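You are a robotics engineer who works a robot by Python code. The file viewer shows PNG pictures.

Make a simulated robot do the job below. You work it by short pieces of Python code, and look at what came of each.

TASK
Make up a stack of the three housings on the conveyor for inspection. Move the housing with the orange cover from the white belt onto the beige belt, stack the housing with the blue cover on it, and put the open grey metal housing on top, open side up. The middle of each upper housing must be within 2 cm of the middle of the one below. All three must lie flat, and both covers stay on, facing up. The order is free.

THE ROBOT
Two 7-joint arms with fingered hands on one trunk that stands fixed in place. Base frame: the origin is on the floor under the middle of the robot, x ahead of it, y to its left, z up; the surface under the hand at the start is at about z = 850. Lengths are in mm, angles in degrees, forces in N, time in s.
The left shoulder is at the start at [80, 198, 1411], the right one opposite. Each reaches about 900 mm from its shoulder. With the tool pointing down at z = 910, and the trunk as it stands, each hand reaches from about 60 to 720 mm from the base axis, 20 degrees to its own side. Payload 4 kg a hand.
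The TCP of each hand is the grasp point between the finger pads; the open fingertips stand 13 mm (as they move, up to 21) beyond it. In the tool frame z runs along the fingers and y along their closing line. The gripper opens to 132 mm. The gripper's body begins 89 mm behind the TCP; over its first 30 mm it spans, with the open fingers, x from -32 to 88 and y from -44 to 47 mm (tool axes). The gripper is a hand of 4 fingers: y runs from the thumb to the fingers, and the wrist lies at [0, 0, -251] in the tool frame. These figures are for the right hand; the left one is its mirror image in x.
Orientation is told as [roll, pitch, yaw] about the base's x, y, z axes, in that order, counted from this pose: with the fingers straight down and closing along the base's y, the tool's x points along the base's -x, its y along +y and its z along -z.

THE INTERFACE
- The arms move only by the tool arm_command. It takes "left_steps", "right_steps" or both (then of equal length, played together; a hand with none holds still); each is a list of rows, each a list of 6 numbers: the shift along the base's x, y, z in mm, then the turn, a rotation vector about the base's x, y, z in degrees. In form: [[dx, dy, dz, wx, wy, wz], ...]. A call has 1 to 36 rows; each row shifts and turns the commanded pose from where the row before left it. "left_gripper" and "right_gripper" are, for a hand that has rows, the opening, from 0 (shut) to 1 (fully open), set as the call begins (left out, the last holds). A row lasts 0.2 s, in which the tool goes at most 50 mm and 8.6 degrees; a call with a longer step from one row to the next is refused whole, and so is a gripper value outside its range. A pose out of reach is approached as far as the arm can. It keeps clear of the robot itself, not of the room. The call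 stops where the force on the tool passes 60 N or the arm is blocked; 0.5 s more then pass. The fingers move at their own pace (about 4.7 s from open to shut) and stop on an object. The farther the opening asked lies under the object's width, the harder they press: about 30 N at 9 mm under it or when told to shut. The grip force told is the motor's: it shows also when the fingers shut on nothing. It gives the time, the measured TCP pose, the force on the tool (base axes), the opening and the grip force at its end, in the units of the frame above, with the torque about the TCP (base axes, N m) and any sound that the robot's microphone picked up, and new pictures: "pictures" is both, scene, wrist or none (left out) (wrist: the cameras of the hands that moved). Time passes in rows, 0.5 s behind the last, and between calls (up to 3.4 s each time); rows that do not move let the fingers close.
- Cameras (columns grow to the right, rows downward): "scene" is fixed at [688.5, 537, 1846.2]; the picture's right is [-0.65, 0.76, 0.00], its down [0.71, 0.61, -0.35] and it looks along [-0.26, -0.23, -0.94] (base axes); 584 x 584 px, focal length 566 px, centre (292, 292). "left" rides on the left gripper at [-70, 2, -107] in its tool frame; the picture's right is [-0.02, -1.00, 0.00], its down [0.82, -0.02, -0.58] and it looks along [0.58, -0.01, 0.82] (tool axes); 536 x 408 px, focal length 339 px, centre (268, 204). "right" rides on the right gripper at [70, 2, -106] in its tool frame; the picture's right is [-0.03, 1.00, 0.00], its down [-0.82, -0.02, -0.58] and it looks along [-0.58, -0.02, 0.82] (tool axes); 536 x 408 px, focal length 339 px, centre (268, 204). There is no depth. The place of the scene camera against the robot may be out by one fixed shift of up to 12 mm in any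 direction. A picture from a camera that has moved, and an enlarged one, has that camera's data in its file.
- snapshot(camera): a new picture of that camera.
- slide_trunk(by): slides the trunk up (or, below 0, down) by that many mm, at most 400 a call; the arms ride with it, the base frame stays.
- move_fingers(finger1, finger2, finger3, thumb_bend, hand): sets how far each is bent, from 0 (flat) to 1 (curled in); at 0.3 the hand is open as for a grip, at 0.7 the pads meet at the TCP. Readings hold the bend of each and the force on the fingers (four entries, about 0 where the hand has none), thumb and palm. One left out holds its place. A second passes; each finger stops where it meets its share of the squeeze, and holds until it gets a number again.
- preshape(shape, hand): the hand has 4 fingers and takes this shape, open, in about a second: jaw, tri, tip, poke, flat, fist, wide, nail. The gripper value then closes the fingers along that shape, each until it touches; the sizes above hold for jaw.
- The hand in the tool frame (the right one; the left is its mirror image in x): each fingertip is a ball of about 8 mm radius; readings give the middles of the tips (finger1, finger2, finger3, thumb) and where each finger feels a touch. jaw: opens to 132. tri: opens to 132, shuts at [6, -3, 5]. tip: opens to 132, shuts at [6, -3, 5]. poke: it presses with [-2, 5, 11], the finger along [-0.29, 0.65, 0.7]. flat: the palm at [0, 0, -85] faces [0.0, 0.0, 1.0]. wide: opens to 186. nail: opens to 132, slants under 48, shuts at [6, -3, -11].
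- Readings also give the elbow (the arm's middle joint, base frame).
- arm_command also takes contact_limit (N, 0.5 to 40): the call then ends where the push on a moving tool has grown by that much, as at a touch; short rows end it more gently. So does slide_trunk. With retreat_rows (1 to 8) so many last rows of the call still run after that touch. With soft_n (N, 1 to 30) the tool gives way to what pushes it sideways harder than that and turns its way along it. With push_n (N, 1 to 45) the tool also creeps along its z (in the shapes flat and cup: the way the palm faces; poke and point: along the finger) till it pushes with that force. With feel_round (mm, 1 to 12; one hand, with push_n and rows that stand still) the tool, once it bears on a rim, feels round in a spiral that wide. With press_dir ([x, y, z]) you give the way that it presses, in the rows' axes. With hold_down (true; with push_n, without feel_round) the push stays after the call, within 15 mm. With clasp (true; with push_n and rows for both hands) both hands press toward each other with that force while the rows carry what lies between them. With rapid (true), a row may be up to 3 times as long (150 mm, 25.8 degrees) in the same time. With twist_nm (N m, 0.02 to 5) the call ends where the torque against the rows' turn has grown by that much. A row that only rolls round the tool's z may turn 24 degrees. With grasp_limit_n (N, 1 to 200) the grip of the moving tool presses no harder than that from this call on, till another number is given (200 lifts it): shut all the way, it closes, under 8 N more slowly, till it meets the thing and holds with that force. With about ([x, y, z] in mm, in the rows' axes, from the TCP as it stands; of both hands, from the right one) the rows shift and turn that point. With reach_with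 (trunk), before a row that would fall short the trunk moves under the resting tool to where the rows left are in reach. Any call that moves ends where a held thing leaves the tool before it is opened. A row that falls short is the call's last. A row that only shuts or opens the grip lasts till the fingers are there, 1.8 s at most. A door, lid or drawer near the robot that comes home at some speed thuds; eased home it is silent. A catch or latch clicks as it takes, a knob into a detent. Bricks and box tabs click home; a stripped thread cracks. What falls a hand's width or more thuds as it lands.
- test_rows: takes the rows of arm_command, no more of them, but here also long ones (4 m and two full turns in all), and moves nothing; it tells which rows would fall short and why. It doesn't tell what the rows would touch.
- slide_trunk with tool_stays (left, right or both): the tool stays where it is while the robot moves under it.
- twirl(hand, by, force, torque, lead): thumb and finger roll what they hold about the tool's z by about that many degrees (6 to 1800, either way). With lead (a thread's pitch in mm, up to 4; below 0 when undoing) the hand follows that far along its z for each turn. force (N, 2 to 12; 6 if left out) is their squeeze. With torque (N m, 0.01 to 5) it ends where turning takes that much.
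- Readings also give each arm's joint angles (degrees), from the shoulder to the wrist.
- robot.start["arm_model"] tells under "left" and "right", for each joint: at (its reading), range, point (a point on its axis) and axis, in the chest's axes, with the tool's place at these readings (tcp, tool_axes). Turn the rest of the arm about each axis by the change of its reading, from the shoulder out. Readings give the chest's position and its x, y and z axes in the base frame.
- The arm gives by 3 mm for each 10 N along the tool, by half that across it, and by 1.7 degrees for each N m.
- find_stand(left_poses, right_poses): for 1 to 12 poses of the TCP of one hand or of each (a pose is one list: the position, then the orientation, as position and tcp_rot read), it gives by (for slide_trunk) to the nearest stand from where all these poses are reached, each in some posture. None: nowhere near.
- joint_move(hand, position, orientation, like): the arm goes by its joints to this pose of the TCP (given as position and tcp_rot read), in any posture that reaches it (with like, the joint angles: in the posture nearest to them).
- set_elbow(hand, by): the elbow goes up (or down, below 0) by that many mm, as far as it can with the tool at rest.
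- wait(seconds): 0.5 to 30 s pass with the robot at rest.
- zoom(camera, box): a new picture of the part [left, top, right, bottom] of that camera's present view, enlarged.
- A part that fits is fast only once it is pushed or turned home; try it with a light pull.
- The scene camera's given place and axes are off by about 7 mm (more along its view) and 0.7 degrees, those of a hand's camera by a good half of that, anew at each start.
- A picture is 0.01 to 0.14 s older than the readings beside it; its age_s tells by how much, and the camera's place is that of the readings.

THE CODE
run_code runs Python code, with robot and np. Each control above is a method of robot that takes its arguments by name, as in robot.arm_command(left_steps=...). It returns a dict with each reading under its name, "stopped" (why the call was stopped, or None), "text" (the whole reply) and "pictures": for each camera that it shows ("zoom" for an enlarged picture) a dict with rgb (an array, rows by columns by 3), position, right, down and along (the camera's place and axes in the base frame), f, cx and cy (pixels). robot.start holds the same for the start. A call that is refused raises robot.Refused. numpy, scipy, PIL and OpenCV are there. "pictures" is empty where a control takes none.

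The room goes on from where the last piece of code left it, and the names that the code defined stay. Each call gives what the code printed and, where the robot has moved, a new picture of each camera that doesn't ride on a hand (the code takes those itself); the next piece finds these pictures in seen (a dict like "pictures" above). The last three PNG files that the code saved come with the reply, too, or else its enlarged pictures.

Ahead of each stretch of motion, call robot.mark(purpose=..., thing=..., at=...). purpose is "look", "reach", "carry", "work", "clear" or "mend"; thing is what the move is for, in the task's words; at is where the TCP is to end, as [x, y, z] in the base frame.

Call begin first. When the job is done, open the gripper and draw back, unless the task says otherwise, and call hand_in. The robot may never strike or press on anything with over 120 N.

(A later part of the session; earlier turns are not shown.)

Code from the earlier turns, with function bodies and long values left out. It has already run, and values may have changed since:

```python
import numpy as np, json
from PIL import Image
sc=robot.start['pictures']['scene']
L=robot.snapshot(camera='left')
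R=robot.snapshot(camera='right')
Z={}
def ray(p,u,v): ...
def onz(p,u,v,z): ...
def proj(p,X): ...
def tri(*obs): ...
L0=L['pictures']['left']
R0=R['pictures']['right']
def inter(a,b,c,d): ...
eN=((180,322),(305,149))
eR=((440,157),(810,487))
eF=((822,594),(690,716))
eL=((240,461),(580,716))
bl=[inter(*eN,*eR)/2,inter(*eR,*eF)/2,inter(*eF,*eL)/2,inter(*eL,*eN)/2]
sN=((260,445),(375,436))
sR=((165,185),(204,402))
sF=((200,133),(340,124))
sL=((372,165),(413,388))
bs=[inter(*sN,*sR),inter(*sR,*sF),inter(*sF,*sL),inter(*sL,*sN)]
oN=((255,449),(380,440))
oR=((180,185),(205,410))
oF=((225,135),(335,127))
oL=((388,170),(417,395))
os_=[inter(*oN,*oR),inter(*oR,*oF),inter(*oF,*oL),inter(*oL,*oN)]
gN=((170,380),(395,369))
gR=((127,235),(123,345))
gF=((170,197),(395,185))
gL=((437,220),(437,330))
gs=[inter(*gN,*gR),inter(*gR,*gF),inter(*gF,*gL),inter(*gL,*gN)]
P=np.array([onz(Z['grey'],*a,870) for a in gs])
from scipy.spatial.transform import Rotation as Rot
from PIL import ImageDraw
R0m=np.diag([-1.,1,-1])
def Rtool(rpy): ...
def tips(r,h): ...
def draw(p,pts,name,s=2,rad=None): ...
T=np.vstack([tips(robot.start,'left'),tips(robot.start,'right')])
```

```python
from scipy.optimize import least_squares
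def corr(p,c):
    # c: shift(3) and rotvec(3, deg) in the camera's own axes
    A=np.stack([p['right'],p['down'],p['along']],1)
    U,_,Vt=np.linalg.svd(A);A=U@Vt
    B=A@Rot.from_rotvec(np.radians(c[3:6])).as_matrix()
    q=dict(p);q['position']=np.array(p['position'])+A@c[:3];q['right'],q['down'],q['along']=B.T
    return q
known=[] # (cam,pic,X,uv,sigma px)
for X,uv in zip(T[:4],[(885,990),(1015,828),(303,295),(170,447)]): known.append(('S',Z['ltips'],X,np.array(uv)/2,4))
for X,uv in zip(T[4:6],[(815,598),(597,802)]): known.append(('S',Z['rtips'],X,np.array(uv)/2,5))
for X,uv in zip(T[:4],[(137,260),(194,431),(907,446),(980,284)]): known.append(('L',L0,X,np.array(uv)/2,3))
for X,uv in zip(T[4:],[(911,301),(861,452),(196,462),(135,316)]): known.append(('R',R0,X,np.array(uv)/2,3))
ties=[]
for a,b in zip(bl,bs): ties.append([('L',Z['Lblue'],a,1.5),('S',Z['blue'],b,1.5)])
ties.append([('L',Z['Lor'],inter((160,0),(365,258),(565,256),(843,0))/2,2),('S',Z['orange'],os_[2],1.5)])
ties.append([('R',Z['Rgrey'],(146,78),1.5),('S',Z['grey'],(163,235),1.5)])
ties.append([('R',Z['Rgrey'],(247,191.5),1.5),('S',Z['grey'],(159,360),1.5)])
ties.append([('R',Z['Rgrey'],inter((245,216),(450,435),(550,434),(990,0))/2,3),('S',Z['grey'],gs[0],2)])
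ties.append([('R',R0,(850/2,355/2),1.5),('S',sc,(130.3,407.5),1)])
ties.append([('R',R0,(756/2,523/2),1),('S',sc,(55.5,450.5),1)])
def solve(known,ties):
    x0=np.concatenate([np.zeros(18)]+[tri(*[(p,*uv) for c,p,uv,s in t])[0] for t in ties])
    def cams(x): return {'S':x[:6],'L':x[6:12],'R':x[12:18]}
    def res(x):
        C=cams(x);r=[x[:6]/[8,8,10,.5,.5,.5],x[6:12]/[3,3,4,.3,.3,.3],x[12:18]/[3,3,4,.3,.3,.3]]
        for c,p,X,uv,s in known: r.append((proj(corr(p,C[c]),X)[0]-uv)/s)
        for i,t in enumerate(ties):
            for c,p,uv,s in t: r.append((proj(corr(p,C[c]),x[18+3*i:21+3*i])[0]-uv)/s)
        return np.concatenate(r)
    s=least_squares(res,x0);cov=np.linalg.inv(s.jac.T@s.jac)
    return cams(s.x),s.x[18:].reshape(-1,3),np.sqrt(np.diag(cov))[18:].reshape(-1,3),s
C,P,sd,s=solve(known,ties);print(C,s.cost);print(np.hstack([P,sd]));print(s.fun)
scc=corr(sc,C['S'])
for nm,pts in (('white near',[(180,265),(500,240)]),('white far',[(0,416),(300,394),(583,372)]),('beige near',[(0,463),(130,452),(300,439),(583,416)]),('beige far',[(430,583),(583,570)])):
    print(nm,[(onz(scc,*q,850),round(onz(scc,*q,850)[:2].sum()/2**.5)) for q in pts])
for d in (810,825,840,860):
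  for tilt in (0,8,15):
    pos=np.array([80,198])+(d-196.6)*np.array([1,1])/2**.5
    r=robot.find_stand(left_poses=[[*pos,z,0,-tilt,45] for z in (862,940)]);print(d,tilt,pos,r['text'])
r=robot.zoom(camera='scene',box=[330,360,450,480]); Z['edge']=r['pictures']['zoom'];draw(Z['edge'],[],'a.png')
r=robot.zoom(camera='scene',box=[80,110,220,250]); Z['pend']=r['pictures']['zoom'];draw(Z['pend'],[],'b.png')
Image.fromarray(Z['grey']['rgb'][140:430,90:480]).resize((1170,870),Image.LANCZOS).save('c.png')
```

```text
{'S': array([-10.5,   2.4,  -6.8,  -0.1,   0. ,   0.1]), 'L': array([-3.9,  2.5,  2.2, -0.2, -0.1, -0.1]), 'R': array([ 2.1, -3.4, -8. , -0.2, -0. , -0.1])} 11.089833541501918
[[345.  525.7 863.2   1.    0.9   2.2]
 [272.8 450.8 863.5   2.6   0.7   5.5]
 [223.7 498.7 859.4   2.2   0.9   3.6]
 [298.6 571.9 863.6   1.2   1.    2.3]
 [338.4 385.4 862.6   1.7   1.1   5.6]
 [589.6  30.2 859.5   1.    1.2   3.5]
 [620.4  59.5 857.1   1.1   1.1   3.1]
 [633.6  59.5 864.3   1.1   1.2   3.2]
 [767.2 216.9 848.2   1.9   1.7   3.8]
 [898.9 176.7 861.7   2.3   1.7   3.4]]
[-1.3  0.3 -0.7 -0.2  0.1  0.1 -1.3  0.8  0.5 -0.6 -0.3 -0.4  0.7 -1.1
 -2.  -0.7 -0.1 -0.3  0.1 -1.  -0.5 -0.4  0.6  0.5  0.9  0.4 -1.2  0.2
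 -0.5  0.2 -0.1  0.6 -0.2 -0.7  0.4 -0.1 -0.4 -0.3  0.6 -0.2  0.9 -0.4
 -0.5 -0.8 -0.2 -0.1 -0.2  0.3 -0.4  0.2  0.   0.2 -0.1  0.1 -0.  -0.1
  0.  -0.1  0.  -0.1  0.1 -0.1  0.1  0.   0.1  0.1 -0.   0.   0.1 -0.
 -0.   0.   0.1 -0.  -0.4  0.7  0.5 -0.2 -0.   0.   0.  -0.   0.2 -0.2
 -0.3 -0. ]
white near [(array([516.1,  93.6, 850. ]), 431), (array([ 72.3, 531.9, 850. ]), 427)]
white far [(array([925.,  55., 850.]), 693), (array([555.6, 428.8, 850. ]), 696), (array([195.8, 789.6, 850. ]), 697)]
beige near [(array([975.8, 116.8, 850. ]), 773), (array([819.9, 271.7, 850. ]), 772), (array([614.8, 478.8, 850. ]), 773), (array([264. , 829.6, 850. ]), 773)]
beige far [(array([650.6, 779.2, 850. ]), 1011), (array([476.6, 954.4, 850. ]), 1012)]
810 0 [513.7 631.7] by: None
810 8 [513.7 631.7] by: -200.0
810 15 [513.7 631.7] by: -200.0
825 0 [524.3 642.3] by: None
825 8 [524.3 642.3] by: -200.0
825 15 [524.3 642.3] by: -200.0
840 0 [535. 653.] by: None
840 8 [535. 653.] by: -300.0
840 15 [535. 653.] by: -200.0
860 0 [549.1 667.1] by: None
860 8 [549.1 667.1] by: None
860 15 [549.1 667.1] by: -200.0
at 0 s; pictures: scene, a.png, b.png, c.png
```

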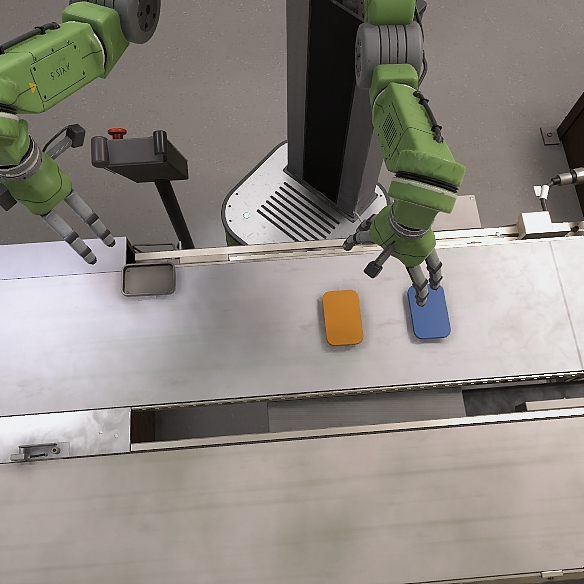

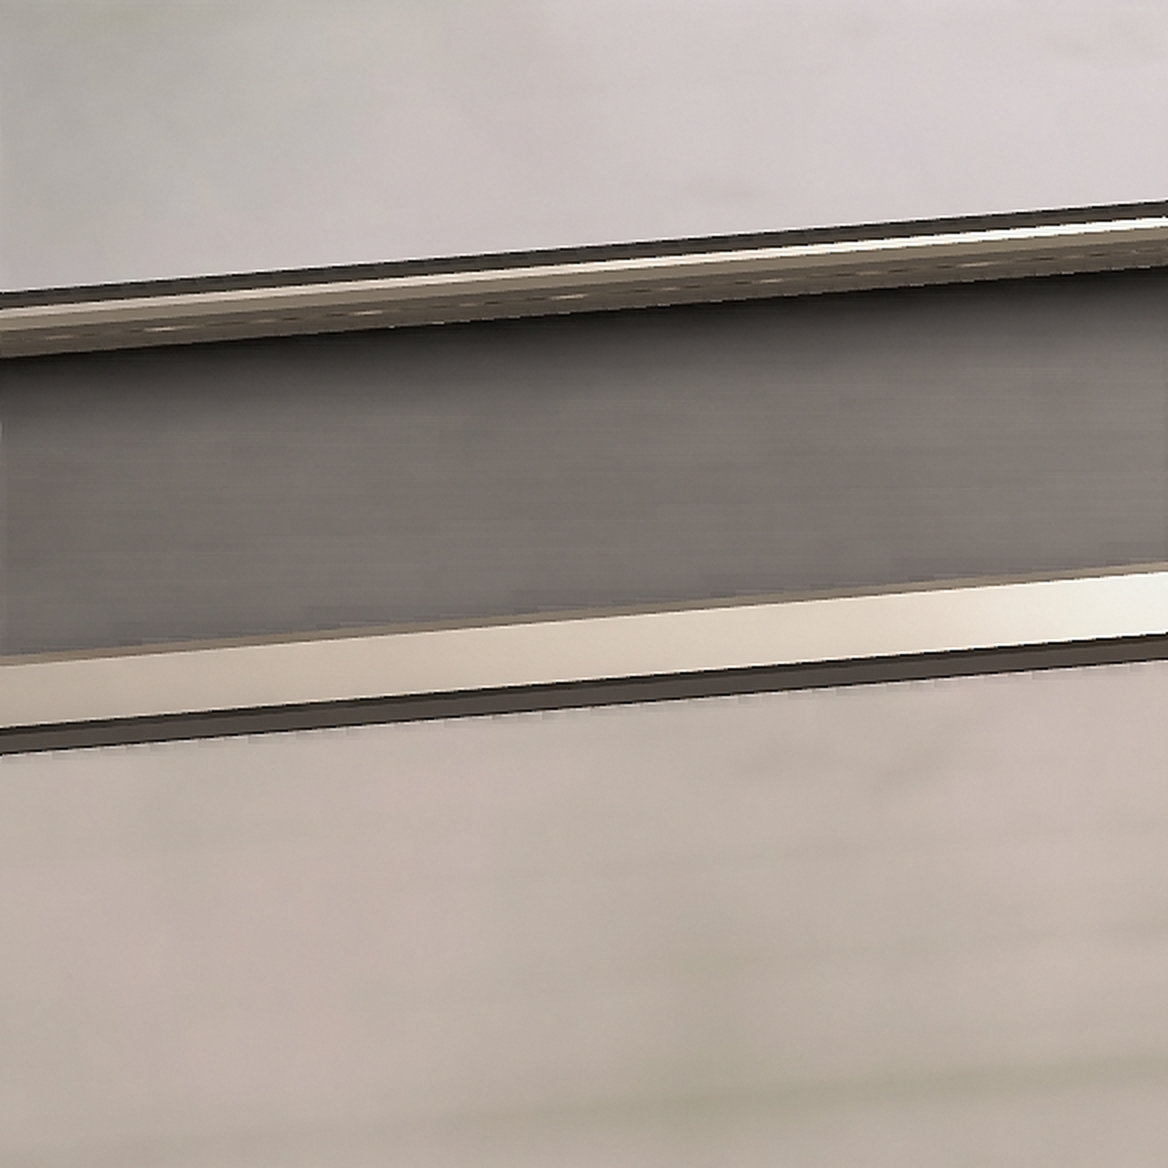

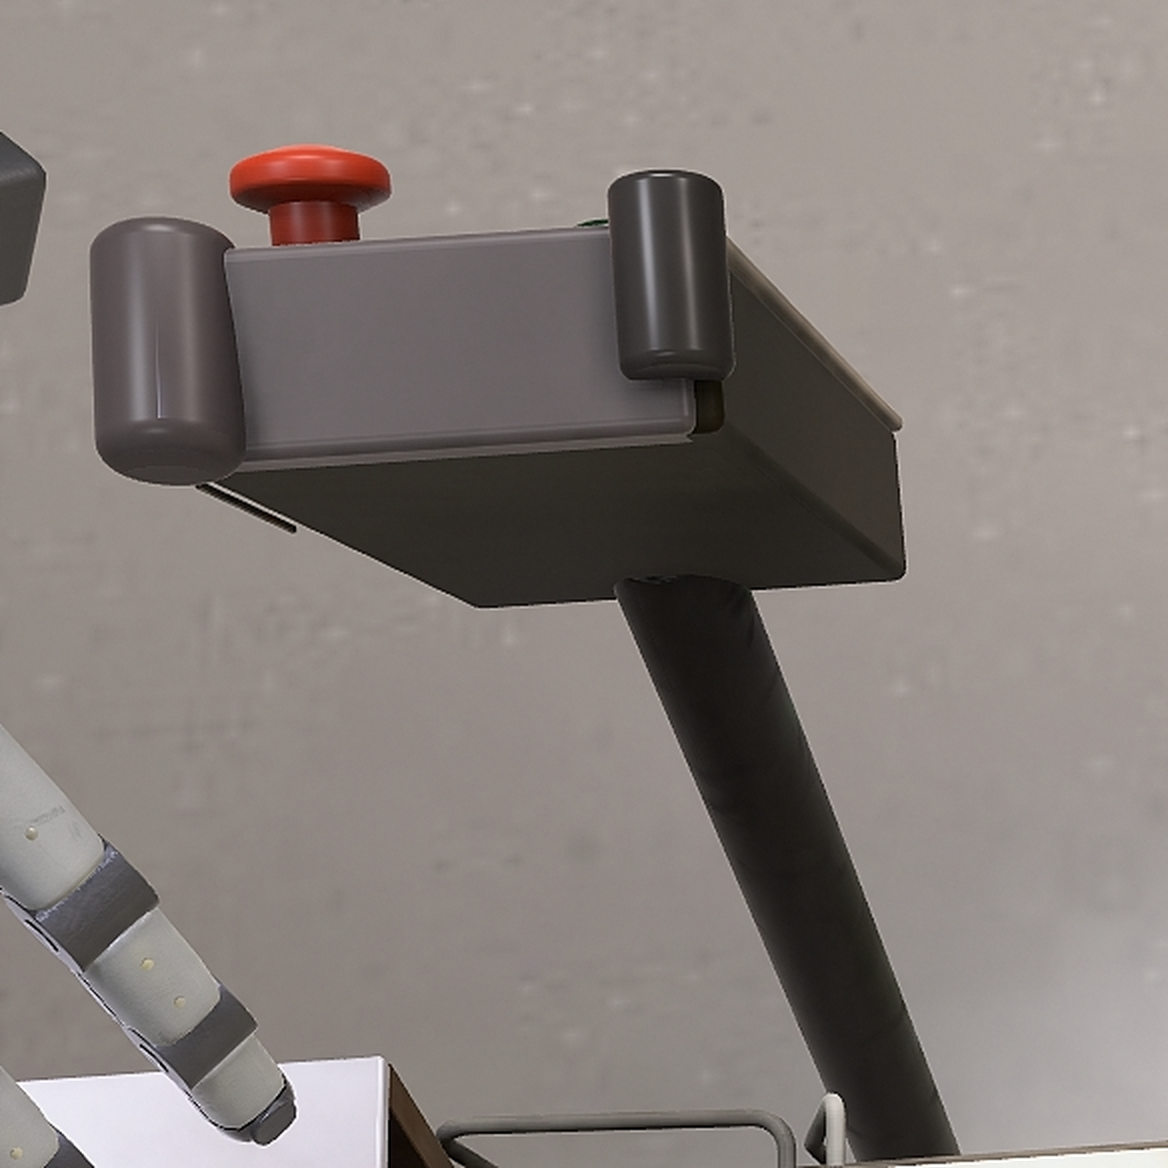

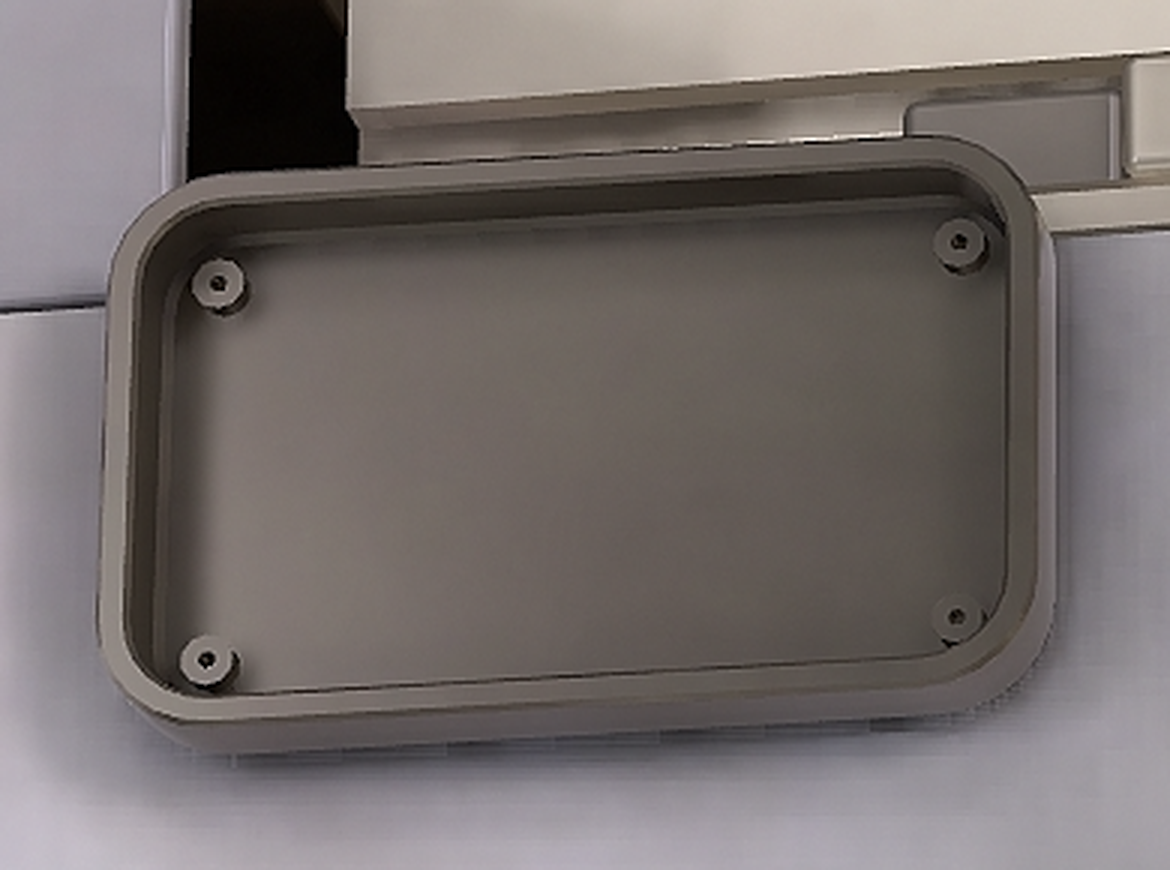

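```python
D=np.array([1,1,0])/2**.5; S=np.array([-1,1,0])/2**.5
def ds(d,s,z): return d*D+s*S+np.array([0,0,z])
def tods(X): X=np.array(X); return np.stack([X@D,X@S,X[...,2]],-1)
def delta(p0,r0,p1,r1):
    w=(Rot.from_euler('xyz',r1,degrees=True)*Rot.from_euler('xyz',r0,degrees=True).inv()).as_rotvec(degrees=True)
    return [float(a) for a in (*(np.array(p1)-p0),*w)]
st=robot.start
for d in (730,750,770,790,820):
    r=robot.test_rows(left_steps=[delta(st['left_position'],st['left_tcp_rot'],ds(d,83,864),[0,0,45])]);print(d,r['text'])
for yaw in (-45,135):
    r=robot.test_rows(left_steps=[delta(st['left_position'],st['left_tcp_rot'],ds(563,0,864),[0,0,yaw])]);print(yaw,r['text'])
for d in (800,805,810,815,820,830):
    print(d,robot.find_stand(left_poses=[[*ds(d,83,864),0,0,45]])['text'])
for nm,p,c,z in (('orange',Z['orange'],os_,863),('blue',Z['blue'],bs,863),('grey',Z['grey'],gs,863)):
    P=np.array([onz(corr(p,C['S']),*a,z) for a in c]);print(nm,P.mean(0),tods(P.mean(0)),np.linalg.norm(P-np.roll(P,1,0),axis=1))
Image.fromarray(Z['orange']['rgb'][330:490,160:440]).resize((1120,640),Image.BICUBIC).save('a.png')
Image.fromarray(Z['blue']['rgb'][330:490,160:440]).resize((1120,640),Image.BICUBIC).save('b.png')
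r=robot.zoom(camera='left',box=[100,30,190,98]); Z['Lb2']=r['pictures']['zoom'];draw(Z['Lb2'],[],'c.png')
```

```text
730 left hand would fall short: row 1 (row 1: joint 7 at its end (1 is at the shoulder); short by 153.0 mm and 28.0 degrees; another posture of the arm reaches the last pose; with reach_with the robot looks for a place from which the rows are in reach)
left fingertips at the last pose, as now bent (base frame): [[417.0, 639.0, 859.0], [391.0, 613.0, 859.0], [496.0, 509.0, 859.0], [522.0, 534.0, 859.0]]
750 left hand would fall short: row 1 (row 1: joint 7 at its end (1 is at the shoulder); short by 166.0 mm and 28.0 degrees; another posture of the arm reaches the last pose; with reach_with the robot looks for a place from which the rows are in reach)
left fingertips at the last pose, as now bent (base frame): [[431.0, 653.0, 859.0], [405.0, 628.0, 859.0], [510.0, 523.0, 859.0], [536.0, 549.0, 859.0]]
770 left hand would fall short: row 1 (row 1: joint 7 at its end (1 is at the shoulder); short by 178.0 mm and 28.0 degrees; another posture of the arm reaches the last pose; with reach_with the robot looks for a place from which the rows are in reach)
left fingertips at the last pose, as now bent (base frame): [[445.0, 667.0, 859.0], [420.0, 642.0, 859.0], [524.0, 537.0, 859.0], [550.0, 563.0, 859.0]]
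790 left hand would fall short: row 1 (row 1: joint 7 at its end (1 is at the shoulder); short by 192.0 mm and 29.0 degrees; the last pose is in reach with the trunk moved by -50.0 mm; with reach_with the robot looks for a place from which the rows are in reach)
left fingertips at the last pose, as now bent (base frame): [[459.0, 681.0, 859.0], [434.0, 656.0, 859.0], [539.0, 551.0, 859.0], [564.0, 577.0, 859.0]]
820 left hand would fall short: row 1 (row 1: joint 7 at its end (1 is at the shoulder); short by 213.0 mm and 29.0 degrees; the last pose is in reach with the trunk moved by -150.0 mm; with reach_with the robot looks for a place from which the rows are in reach)
left fingertips at the last pose, as now bent (base frame): [[480.0, 703.0, 859.0], [455.0, 677.0, 859.0], [560.0, 573.0, 859.0], [585.0, 598.0, 859.0]]
-45 every row is in reach
left fingertips at the last pose, as now bent (base frame): [[462.0, 437.0, 859.0], [437.0, 462.0, 859.0], [332.0, 357.0, 859.0], [358.0, 332.0, 859.0]]
135 left hand would fall short: row 1 (row 1: joint 6, 7 at its end (1 is at the shoulder); short by 143.0 mm and 117.0 degrees; another posture of the arm reaches the last pose; with reach_with the robot looks for a place from which the rows are in reach)
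left fingertips at the last pose, as now bent (base frame): [[332.0, 357.0, 859.0], [358.0, 332.0, 859.0], [462.0, 437.0, 859.0], [437.0, 462.0, 859.0]]
800 by: -300.0
805 by: -300.0
810 by: -300.0
815 by: None
820 by: None
830 by: None
orange [398.4 398.6 863. ] [563.6   0.1 863. ] [ 66.  103.4  66.5 103.6]
blue [285.3 511.8 863. ] [563.7 160.2 863. ] [ 65.4 104.2  67.2 103.4]
grey [576.7  72.7 863. ] [ 459.2 -356.4  863. ] [100.1  63.4 100.   64. ]
at 0 s; pictures: scene, a.png, b.png, c.png
```

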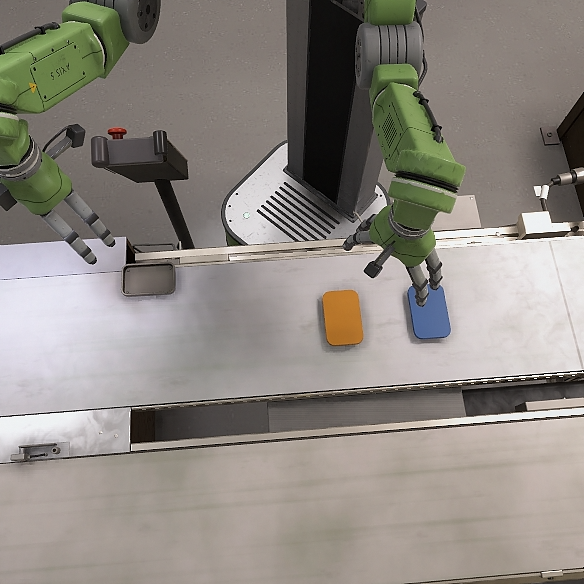

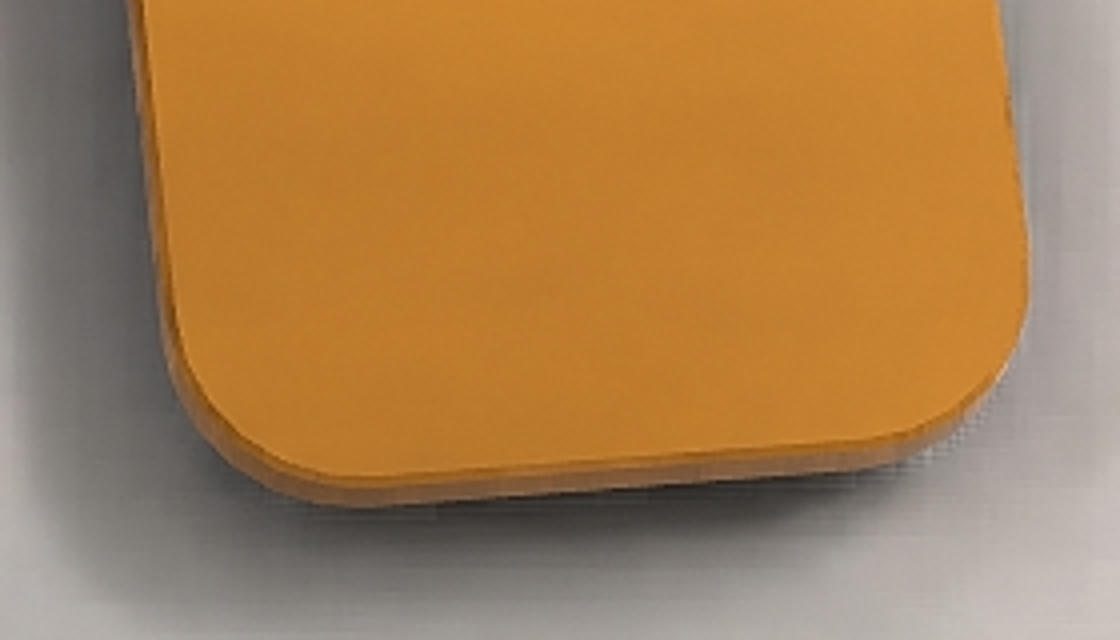

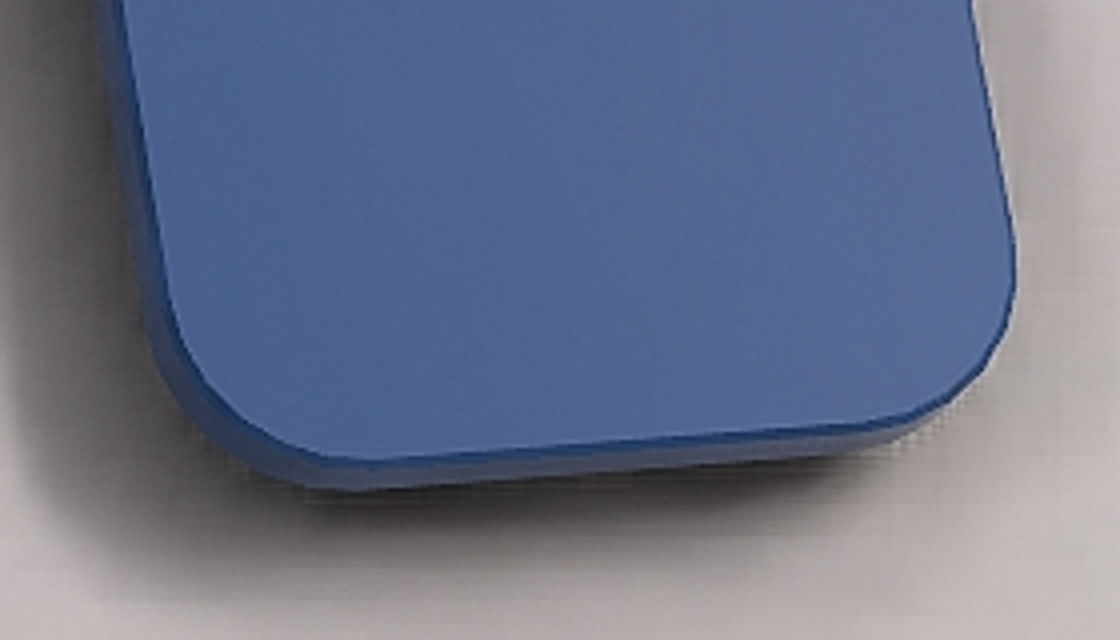

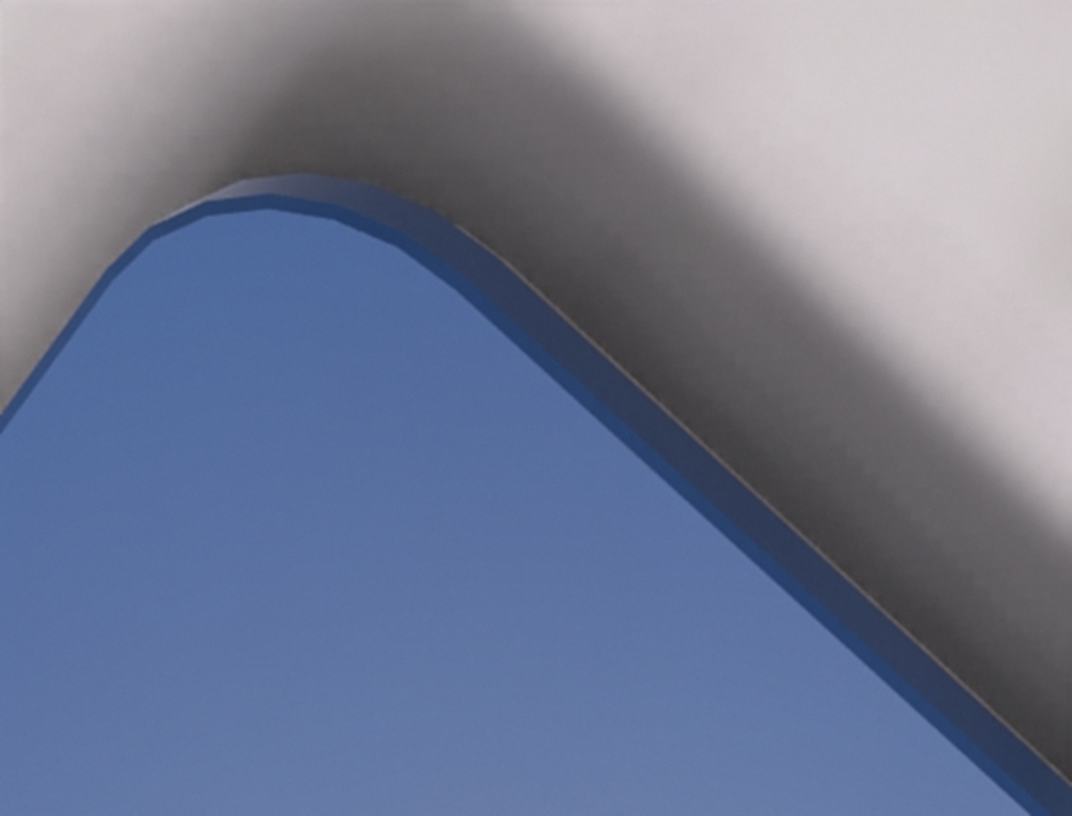

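```python
AM=robot.start['arm_model'];CP=np.array(st['chest position']);CA=np.array(st['chest axes']).T
def fk(h,q,dz=0):
    m=AM[h];Rm=np.eye(3);t=np.zeros(3);pts=[]
    for i in range(7):
        p=np.array(m['point'][i]);a=np.array(m['axis'][i]);a=a/np.linalg.norm(a)
        pts.append(Rm@p+t)
        Ri=Rot.from_rotvec(a*np.radians(q[i]-m['at'][i])).as_matrix()
        t=t+Rm@(p-Ri@p);Rm=Rm@Ri
    o=CP+[0,0,dz]
    return o+CA@(Rm@m['tcp']+t),CA@Rm@np.array(m['tool_axes']).T,np.array([o+CA@p for p in pts])
def ik(h,pos,rpy,dz=0,q0=None):
    m=AM[h];rg=np.array(m['range']);q0=np.array(m['at'] if q0 is None else q0,float);Rt=Rtool(rpy)
    def res(q):
        p,Rm,_=fk(h,q,dz);return np.concatenate([p-pos,5*Rot.from_matrix(Rm@Rt.T).as_rotvec(degrees=True),0.01*(q-q0)])
    s=least_squares(res,np.clip(q0,rg[:,0]+.01,rg[:,1]-.01),bounds=(rg[:,0],rg[:,1]))
    return s.x,np.linalg.norm(s.fun[:6]),fk(h,s.x,dz)[2][3]
print(fk('left',st['left_joint angles'])[0],fk('right',st['right_joint angles'])[0])
for dz in (-130,-160,-190):
    print('trunk',dz)
    for nm,p,y in (('or',ds(564,0,869),-45),('or up',ds(564,0,900),-45),('or up2',ds(564,0,930),-45),('bl',ds(564,160,869),-45),('grey',ds(459,-356,869),-135),('grey up',ds(459,-356,930),-135),('pl',ds(815,83,869),-135),('pl',ds(822,83,869),-135),('pl',ds(830,83,869),-135),('pl up',ds(822,83,940),-135)):
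        q,e,el=ik('left',p,[0,0,y],dz);print('  ',nm,tods(p),q,round(e,1),tods(el))
    for p in ([620,22,1102],[620,-180,1102],[620,-180,1060],[640,-200,1102]):
        q,e,el=ik('right',np.array(p),[0,0,-20],dz);print('   R',p,q,round(e,1),el)
```

```text
[ 319.7  421.8 1007.8] [ 618.3   22.4 1103.5]
trunk -130
   or [564.   0. 869.] [ 32.2 -22.1  67.3  68.1 118.6 149.5 131.5] 0.0 [ 276.9   65.5 1032.7]
   or up [564.   0. 900.] [ 32.2 -24.7  76.8  63.1 114.4 154.5 127.2] 0.0 [ 280.    64.8 1053.8]
   or up2 [564.   0. 930.] [ 32.2 -27.1  86.8  56.8 111.3 158.  124.1] 0.0 [ 282.    64.4 1077.8]
   bl [564. 160. 869.] [ 56.8 -24.6  71.6  64.7 121.4 146.  109.6] 0.0 [ 273.6   99.5 1040.4]
   grey [ 459. -356.  869.] [-14.2  15.   46.7  44.3 130.  134.5  99.2] 0.0 [ 304.   -95.4 1070.9]
   grey up [ 459. -356.  930.] [-14.2  15.   57.8  38.7 122.1 145.2  91.3] 0.0 [ 307.1 -100.6 1103.4]
   pl [815.  83. 869.] [ 45.   59.7   6.1  23.4 145.3 108.4  55.3] 0.0 [ 510.5   83.3 1160.5]
   pl [822.  83. 869.] [ 45.   68.   -3.2  20.9 147.6 103.5  57.7] 0.1 [ 520.5   83.3 1179.3]
   pl [830.  83. 869.] [ 45.   75.6 -12.   18.9 149.9  98.4  60. ] 4.4 [ 526.6   83.3 1196.8]
   pl up [822.  83. 940.] [ 45.   60.4  13.7  23.5 138.7 120.7  48.8] 0.0 [ 514.9   83.3 1186.7]
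   R [620, 22, 1102] [-22.   53.6  44.9  19.6 105.7 164.   57.7] 0.0 [ 354.7  -85.3 1241.6]
   R [620, -180, 1102] [ -1.7  96.4 -26.   40.1 105.7 164.   37.4] 73.2 [ 417.5 -186.1 1277.4]
   R [620, -180, 1060] [ -1.7  84.3 -26.   55.4 105.7 164.   37.4] 69.0 [ 409.2 -186.3 1206.8]
   R [640, -200, 1102] [  0.4  94.3 -26.   44.6 105.7 164.   35.3] 56.0 [ 417.3 -198.5 1264.8]
trunk -160
   or [564.   0. 869.] [ 32.2 -24.6  76.5  63.3 114.5 154.3 127.3] 0.0 [ 279.9   64.8 1023. ]
   or up [564.   0. 900.] [ 32.2 -27.1  86.8  56.8 111.3 158.  124.1] 0.0 [ 282.    64.4 1047.8]
   or up2 [564.   0. 930.] [ 32.2 -28.1  95.   51.1 106.2 163.5 119.1] 0.0 [ 284.7   63.7 1070.2]
   bl [564. 160. 869.] [ 56.8 -26.9  80.5  60.1 117.8 150.5 106. ] 0.0 [ 276.3  100.1 1030.6]
   grey [ 459. -356.  869.] [-14.2  14.8  51.9  42.3 126.  140.1  95.3] 0.0 [ 305.5  -97.9 1055.3]
   grey up [ 459. -356.  930.] [-14.2  15.7  63.7  33.8 118.7 149.3  88. ] 0.0 [ 308.4 -102.9 1093.9]
   pl [815.  83. 869.] [ 45.   56.9  12.6  24.5 141.7 115.4  51.7] 0.0 [ 508.2   83.4 1134.5]
   pl [822.  83. 869.] [ 45.   62.4   6.5  22.9 143.4 112.1  53.4] 0.0 [ 515.9   83.3 1146.4]
   pl [830.  83. 869.] [ 45.   72.9  -5.6  20.1 146.5 105.9  56.6] 0.1 [ 526.8   83.3 1170. ]
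   pl up [822.  83. 940.] [ 45.   60.7  17.3  23.  135.6 125.9  45.7] 0.0 [ 515.6   83.3 1169. ]
   R [620, 22, 1102] [-22.   58.4  46.6  13.  105.7 164.   57.7] 0.0 [ 354.7  -85.3 1241.6]
   R [620, -180, 1102] [ -1.7  45.3  71.    2.  105.7 164.   37.4] 1.7 [ 334.3 -188.6 1239.5]
   R [620, -180, 1060] [ -1.7  93.3 -26.   43.9 105.7 164.   37.4] 72.8 [ 416.8 -186.1 1228.9]
   R [640, -200, 1102] [  0.4  51.2  60.6   6.3 105.7 164.   35.3] 0.0 [ 353.8 -198.1 1241.6]
trunk -190
   or [564.   0. 869.] [ 32.2 -27.   86.4  57.  111.4 157.9 124.2] 0.0 [ 281.9   64.4 1017. ]
   or up [564.   0. 900.] [ 32.2 -28.1  95.   51.1 106.2 163.5 119.1] 0.0 [ 284.7   63.7 1040.2]
   or up2 [564.   0. 930.] [ 32.2 -27.3  95.   52.9 105.7 164.  118.6] 21.5 [ 287.2   63.2 1041.4]
   bl [564. 160. 869.] [ 56.8 -29.1  89.9  54.2 114.9 153.9 103.1] 0.0 [ 278.4  100.5 1023.9]
   grey [ 459. -356.  869.] [-14.2  14.9  57.6  38.8 122.2 145.   91.5] 0.0 [ 307.  -100.5 1042.8]
   grey up [ 459. -356.  930.] [-14.2  17.1  69.6  27.9 115.8 152.8  85.1] 0.0 [ 309.5 -104.7 1087. ]
   pl [815.  83. 869.] [ 45.   56.   17.4  24.6 138.4 121.3  48.4] 0.0 [ 507.9   83.4 1113.5]
   pl [822.  83. 869.] [ 45.   60.6  12.1  23.5 139.9 118.6  50. ] 0.0 [ 514.8   83.3 1123. ]
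   pl [830.  83. 869.] [ 45.   67.5   4.1  21.8 142.2 114.4  52.2] 0.0 [ 523.3   83.3 1137.9]
   pl up [822.  83. 940.] [ 45.   62.   19.9  21.7 132.7 130.4  42.8] 0.0 [ 517.1   83.3 1154.2]
   R [620, 22, 1102] [-22.   64.4  46.2   7.4 105.7 164.   57.7] 0.0 [ 354.7  -85.3 1241.6]
   R [620, -180, 1102] [ -1.7  49.   69.3   2.  105.7 164.   37.4] 16.6 [ 337.9 -188.5 1222.3]
   R [620, -180, 1060] [ -1.7  43.1  70.8   4.1 105.7 164.   37.4] 0.0 [ 334.  -188.6 1199.6]
   R [640, -200, 1102] [  0.4  57.1  59.4   2.  105.7 164.   35.3] 4.3 [ 355.6 -198.1 1237.2]
at 0 s; pictures: none, as the robot has not moved
```

```python
def ease(n):
    t=np.linspace(0,1,n+1);return t*t*(3-2*t)
def rows_of(P,Rs):
    return [[float(a) for a in (*(P[i+1]-P[i]),*(Rs[i+1]*Rs[i].inv()).as_rotvec(degrees=True))] for i in range(len(P)-1)]
def line(p0,r0,p1,r1,n,e=True):
    u=ease(n) if e else np.linspace(0,1,n+1);d=np.array(delta(p0,r0,p1,r1));return [[float(a) for a in d*k] for k in np.diff(u)]
def show(r,h='left'):
    print('t',r['clock'],'stop',r['stopped']);print(' pos',r[h+'_position'],'ds',tods(r[h+'_position']),'rot',r[h+'_tcp_rot'],'F',r[h+'_ft_force'],'T',r[h+'_torque'])
    print(' grip',r[h+'_grip_width'],r[h+'_gripper_force'],r[h+'_finger forces'],'q',r[h+'_joint angles'],'elbow',tods(r[h+'_elbow']),'chest',r['chest position'])
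    print(' tips',r[h+'_fingertips'],'z',tips(r,h)[:,2])
    for l in r['text'].split('\n'):
        if any(w in l.lower() for w in ('sound','touch','mean','heard','short')): print(' ',l)
n=11
lrows=line(st['left_position'],st['left_tcp_rot'],[398.4,398.6,920],[0,0,-44.5],n)
sh=np.array([80.5,-196.3,0]);p0=np.array(st['right_position']);u=ease(n)
Rs=[Rot.from_euler('z',-24*k,degrees=True) for k in u]
Pr=[sh+Rk.apply(p0-sh)+[0,0,60*k] for Rk,k in zip(Rs,u)]
rrows=rows_of(Pr,Rs);print(Pr[-1])
t=robot.test_rows(left_steps=lrows,right_steps=rrows);print(t['text'])
if 'short' not in t['text']:
    robot.mark(purpose='reach',thing='housing with the orange cover',at=[398.4,398.6,920])
    cur=robot.arm_command(left_steps=lrows,right_steps=rrows,left_gripper=0.88,pictures='wrist');show(cur);show(cur,'right')
    L1=cur['pictures']['left'];st1=cur;draw(L1,[],'l.png');draw(cur['pictures']['right'],[],'r.png')
```

```text
[ 662.8 -216.4 1162.1]
every row is in reach
left fingertips at the last pose, as now bent (base frame): [[462.0, 438.0, 915.0], [436.0, 463.0, 915.0], [333.0, 357.0, 915.0], [358.0, 332.0, 915.0]]
right fingertips at the last pose, as now bent (base frame): [[674.0, -143.0, 1158.0], [707.0, -158.0, 1158.0], [647.0, -293.0, 1158.0], [614.0, -278.0, 1158.0]]
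t 5.2 stop None
 pos [397.8, 398.1, 919.4] ds [562.8   0.2 919.4] rot [-0.2, 0.1, -44.5] F [-0.1, -0.8, 0.0] T [0.0, -0.04, 0.0]
 grip 114.6 0.0 [0.0, 0.0, 0.1, 0.1, 0.0, 0.0] q [32.4, -10.2, 33.5, 82.0, 130.8, 133.4, 143.9] elbow [ 264.1   68.2 1124.6] chest [4.6, 0.6, 1432.3]
 tips [[-17.7, 65.5, 5.9], [18.3, 65.6, 6.5], [17.8, -66.0, 5.8], [-17.9, -66.0, 5.4]] z [913.2 912.7 913.9 914.2]
t 5.2 stop None
 pos [675.6, -213.1, 1158.3] ds [ 327.  -628.4 1158.3] rot [-0.6, 1.2, -23.7] F [0.4, 1.1, 1.4] T [-0.05, -0.06, -0.01]
 grip 131.8 0.1 [0.1, 0.0, 0.0, 0.1, 0.1, 0.0] q [1.6, 75.4, -28.1, 70.0, 104.0, 165.7, 36.2] elbow [ 132.7 -420.4 1303.6] chest [4.6, 0.6, 1432.3]
 tips [[18.3, 73.7, 4.6], [-17.9, 74.1, 4.7], [-17.3, -74.1, 5.6], [18.3, -73.7, 5.0]] z [1153.3 1152.5 1153.1 1154.5]
at 5 s; pictures: scene, l.png, r.png
```

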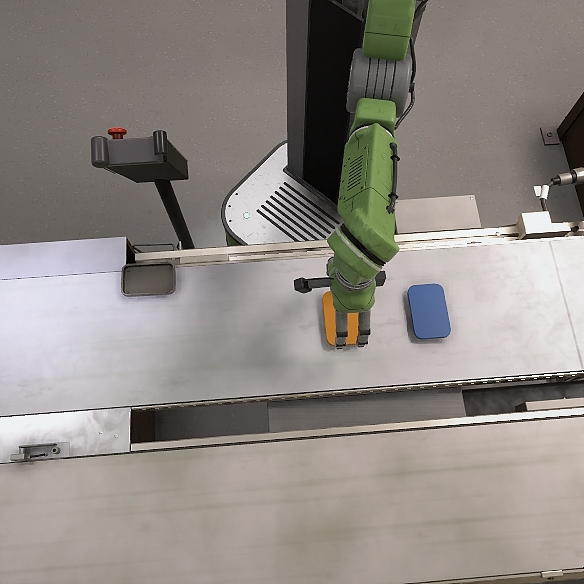

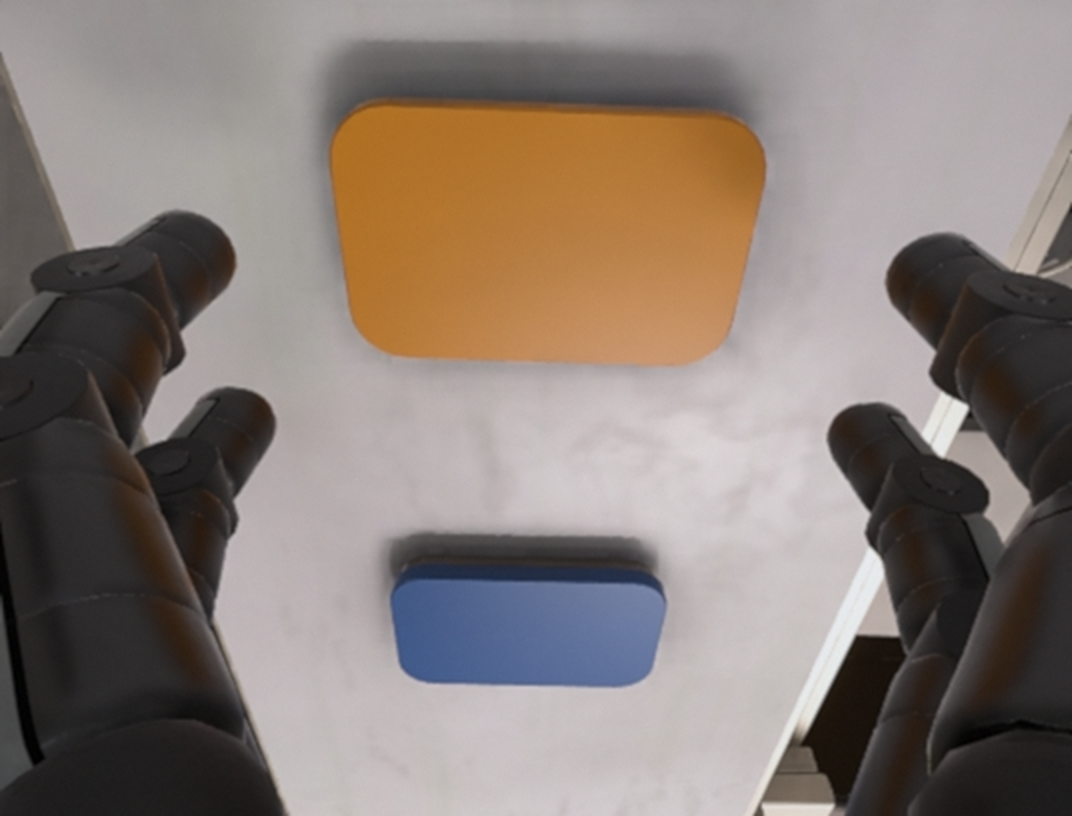

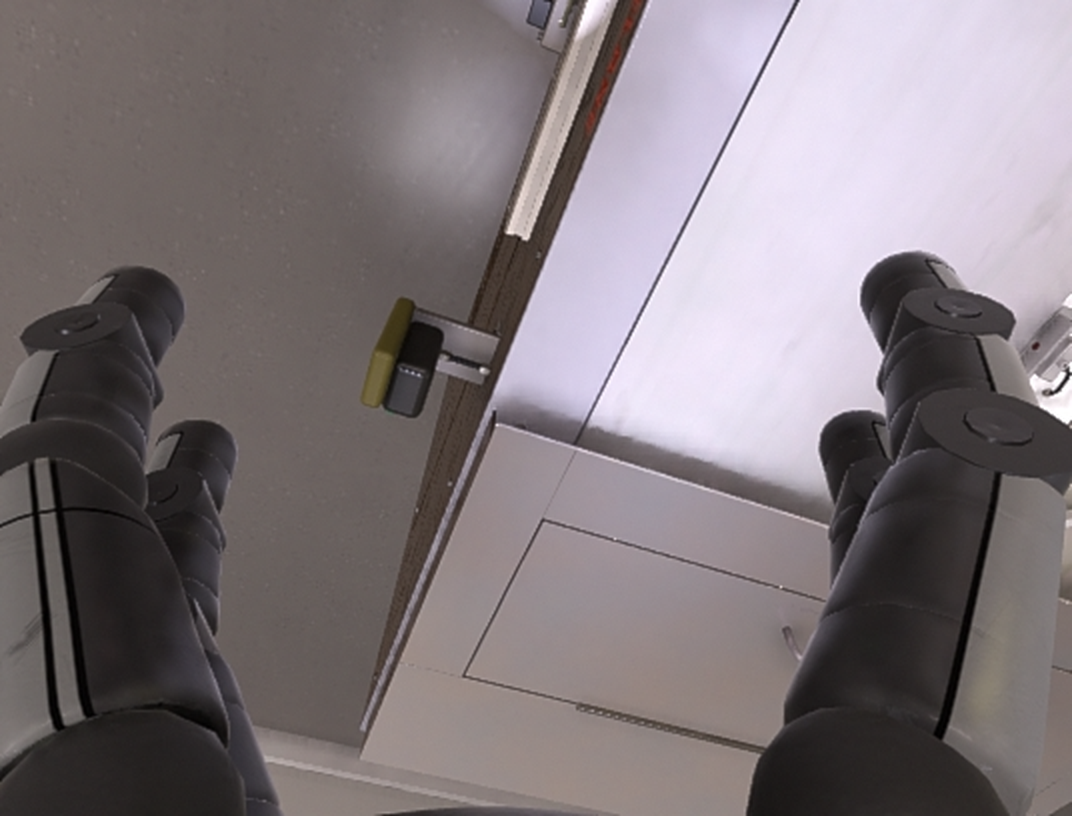

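```python
print(cur['text'])
for n_,b in (('L1blue',[185,235,345,357]),('L1bc',[185,255,275,323]),('L1or',[150,15,400,205])):
    r=robot.zoom(camera='left',box=b); Z[n_]=r['pictures']['zoom']
    p=dict(Z[n_]); p['rgb']=(255*(p['rgb']/255.)**0.65).astype(np.uint8); draw(p,[],n_+'.png')
r=robot.zoom(camera='scene',box=[380,262,480,362]); Z['blue2']=r['pictures']['zoom']
```

```text
clock: 5.2
left_position: [397.8, 398.1, 919.4]
left_tcp_rot: [-0.2, 0.1, -44.5]
left_ft_force: [-0.1, -0.8, 0.0]
left_torque: [0.0, -0.04, 0.0]
left_grip_width: 114.6
left_gripper_force: 0.0
left_shape: jaw
left_bend: [0.35, 0.35, 0.35, 0.36]
left_finger forces: [0.0, 0.0, 0.1, 0.1, 0.0, 0.0]
left_fingertips: [[-17.7, 65.5, 5.9], [18.3, 65.6, 6.5], [17.8, -66.0, 5.8], [-17.9, -66.0, 5.4]]
left_joint angles: [32.4, -10.2, 33.5, 82.0, 130.8, 133.4, 143.9]
left_elbow: [138.5, 235.0, 1124.6]
right_position: [675.6, -213.1, 1158.3]
right_tcp_rot: [-0.6, 1.2, -23.7]
right_ft_force: [0.4, 1.1, 1.4]
right_torque: [-0.05, -0.06, -0.01]
right_grip_width: 131.8
right_gripper_force: 0.1
right_shape: jaw
right_bend: [0.3, 0.3, 0.3, 0.3]
right_finger forces: [0.1, 0.0, 0.0, 0.1, 0.1, 0.0]
right_fingertips: [[18.3, 73.7, 4.6], [-17.9, 74.1, 4.7], [-17.3, -74.1, 5.6], [18.3, -73.7, 5.0]]
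right_joint angles: [1.6, 75.4, -28.1, 70.0, 104.0, 165.7, 36.2]
right_elbow: [391.1, -203.4, 1303.6]
left joints allow a turn about the tool's z of: [330.0, -30.0]
right joints allow a turn about the tool's z of: [0.0, 0.0]
trunk travel left (down, up): [-843.0, -3.0]
chest position: [4.6, 0.6, 1432.3]
chest axes: [[1.0, 0.0, -0.0029], [0.0, 1.0, -0.0005], [0.0029, 0.0005, 1.0]]
at 5 s; pictures: L1blue.png, L1bc.png, L1or.png
```

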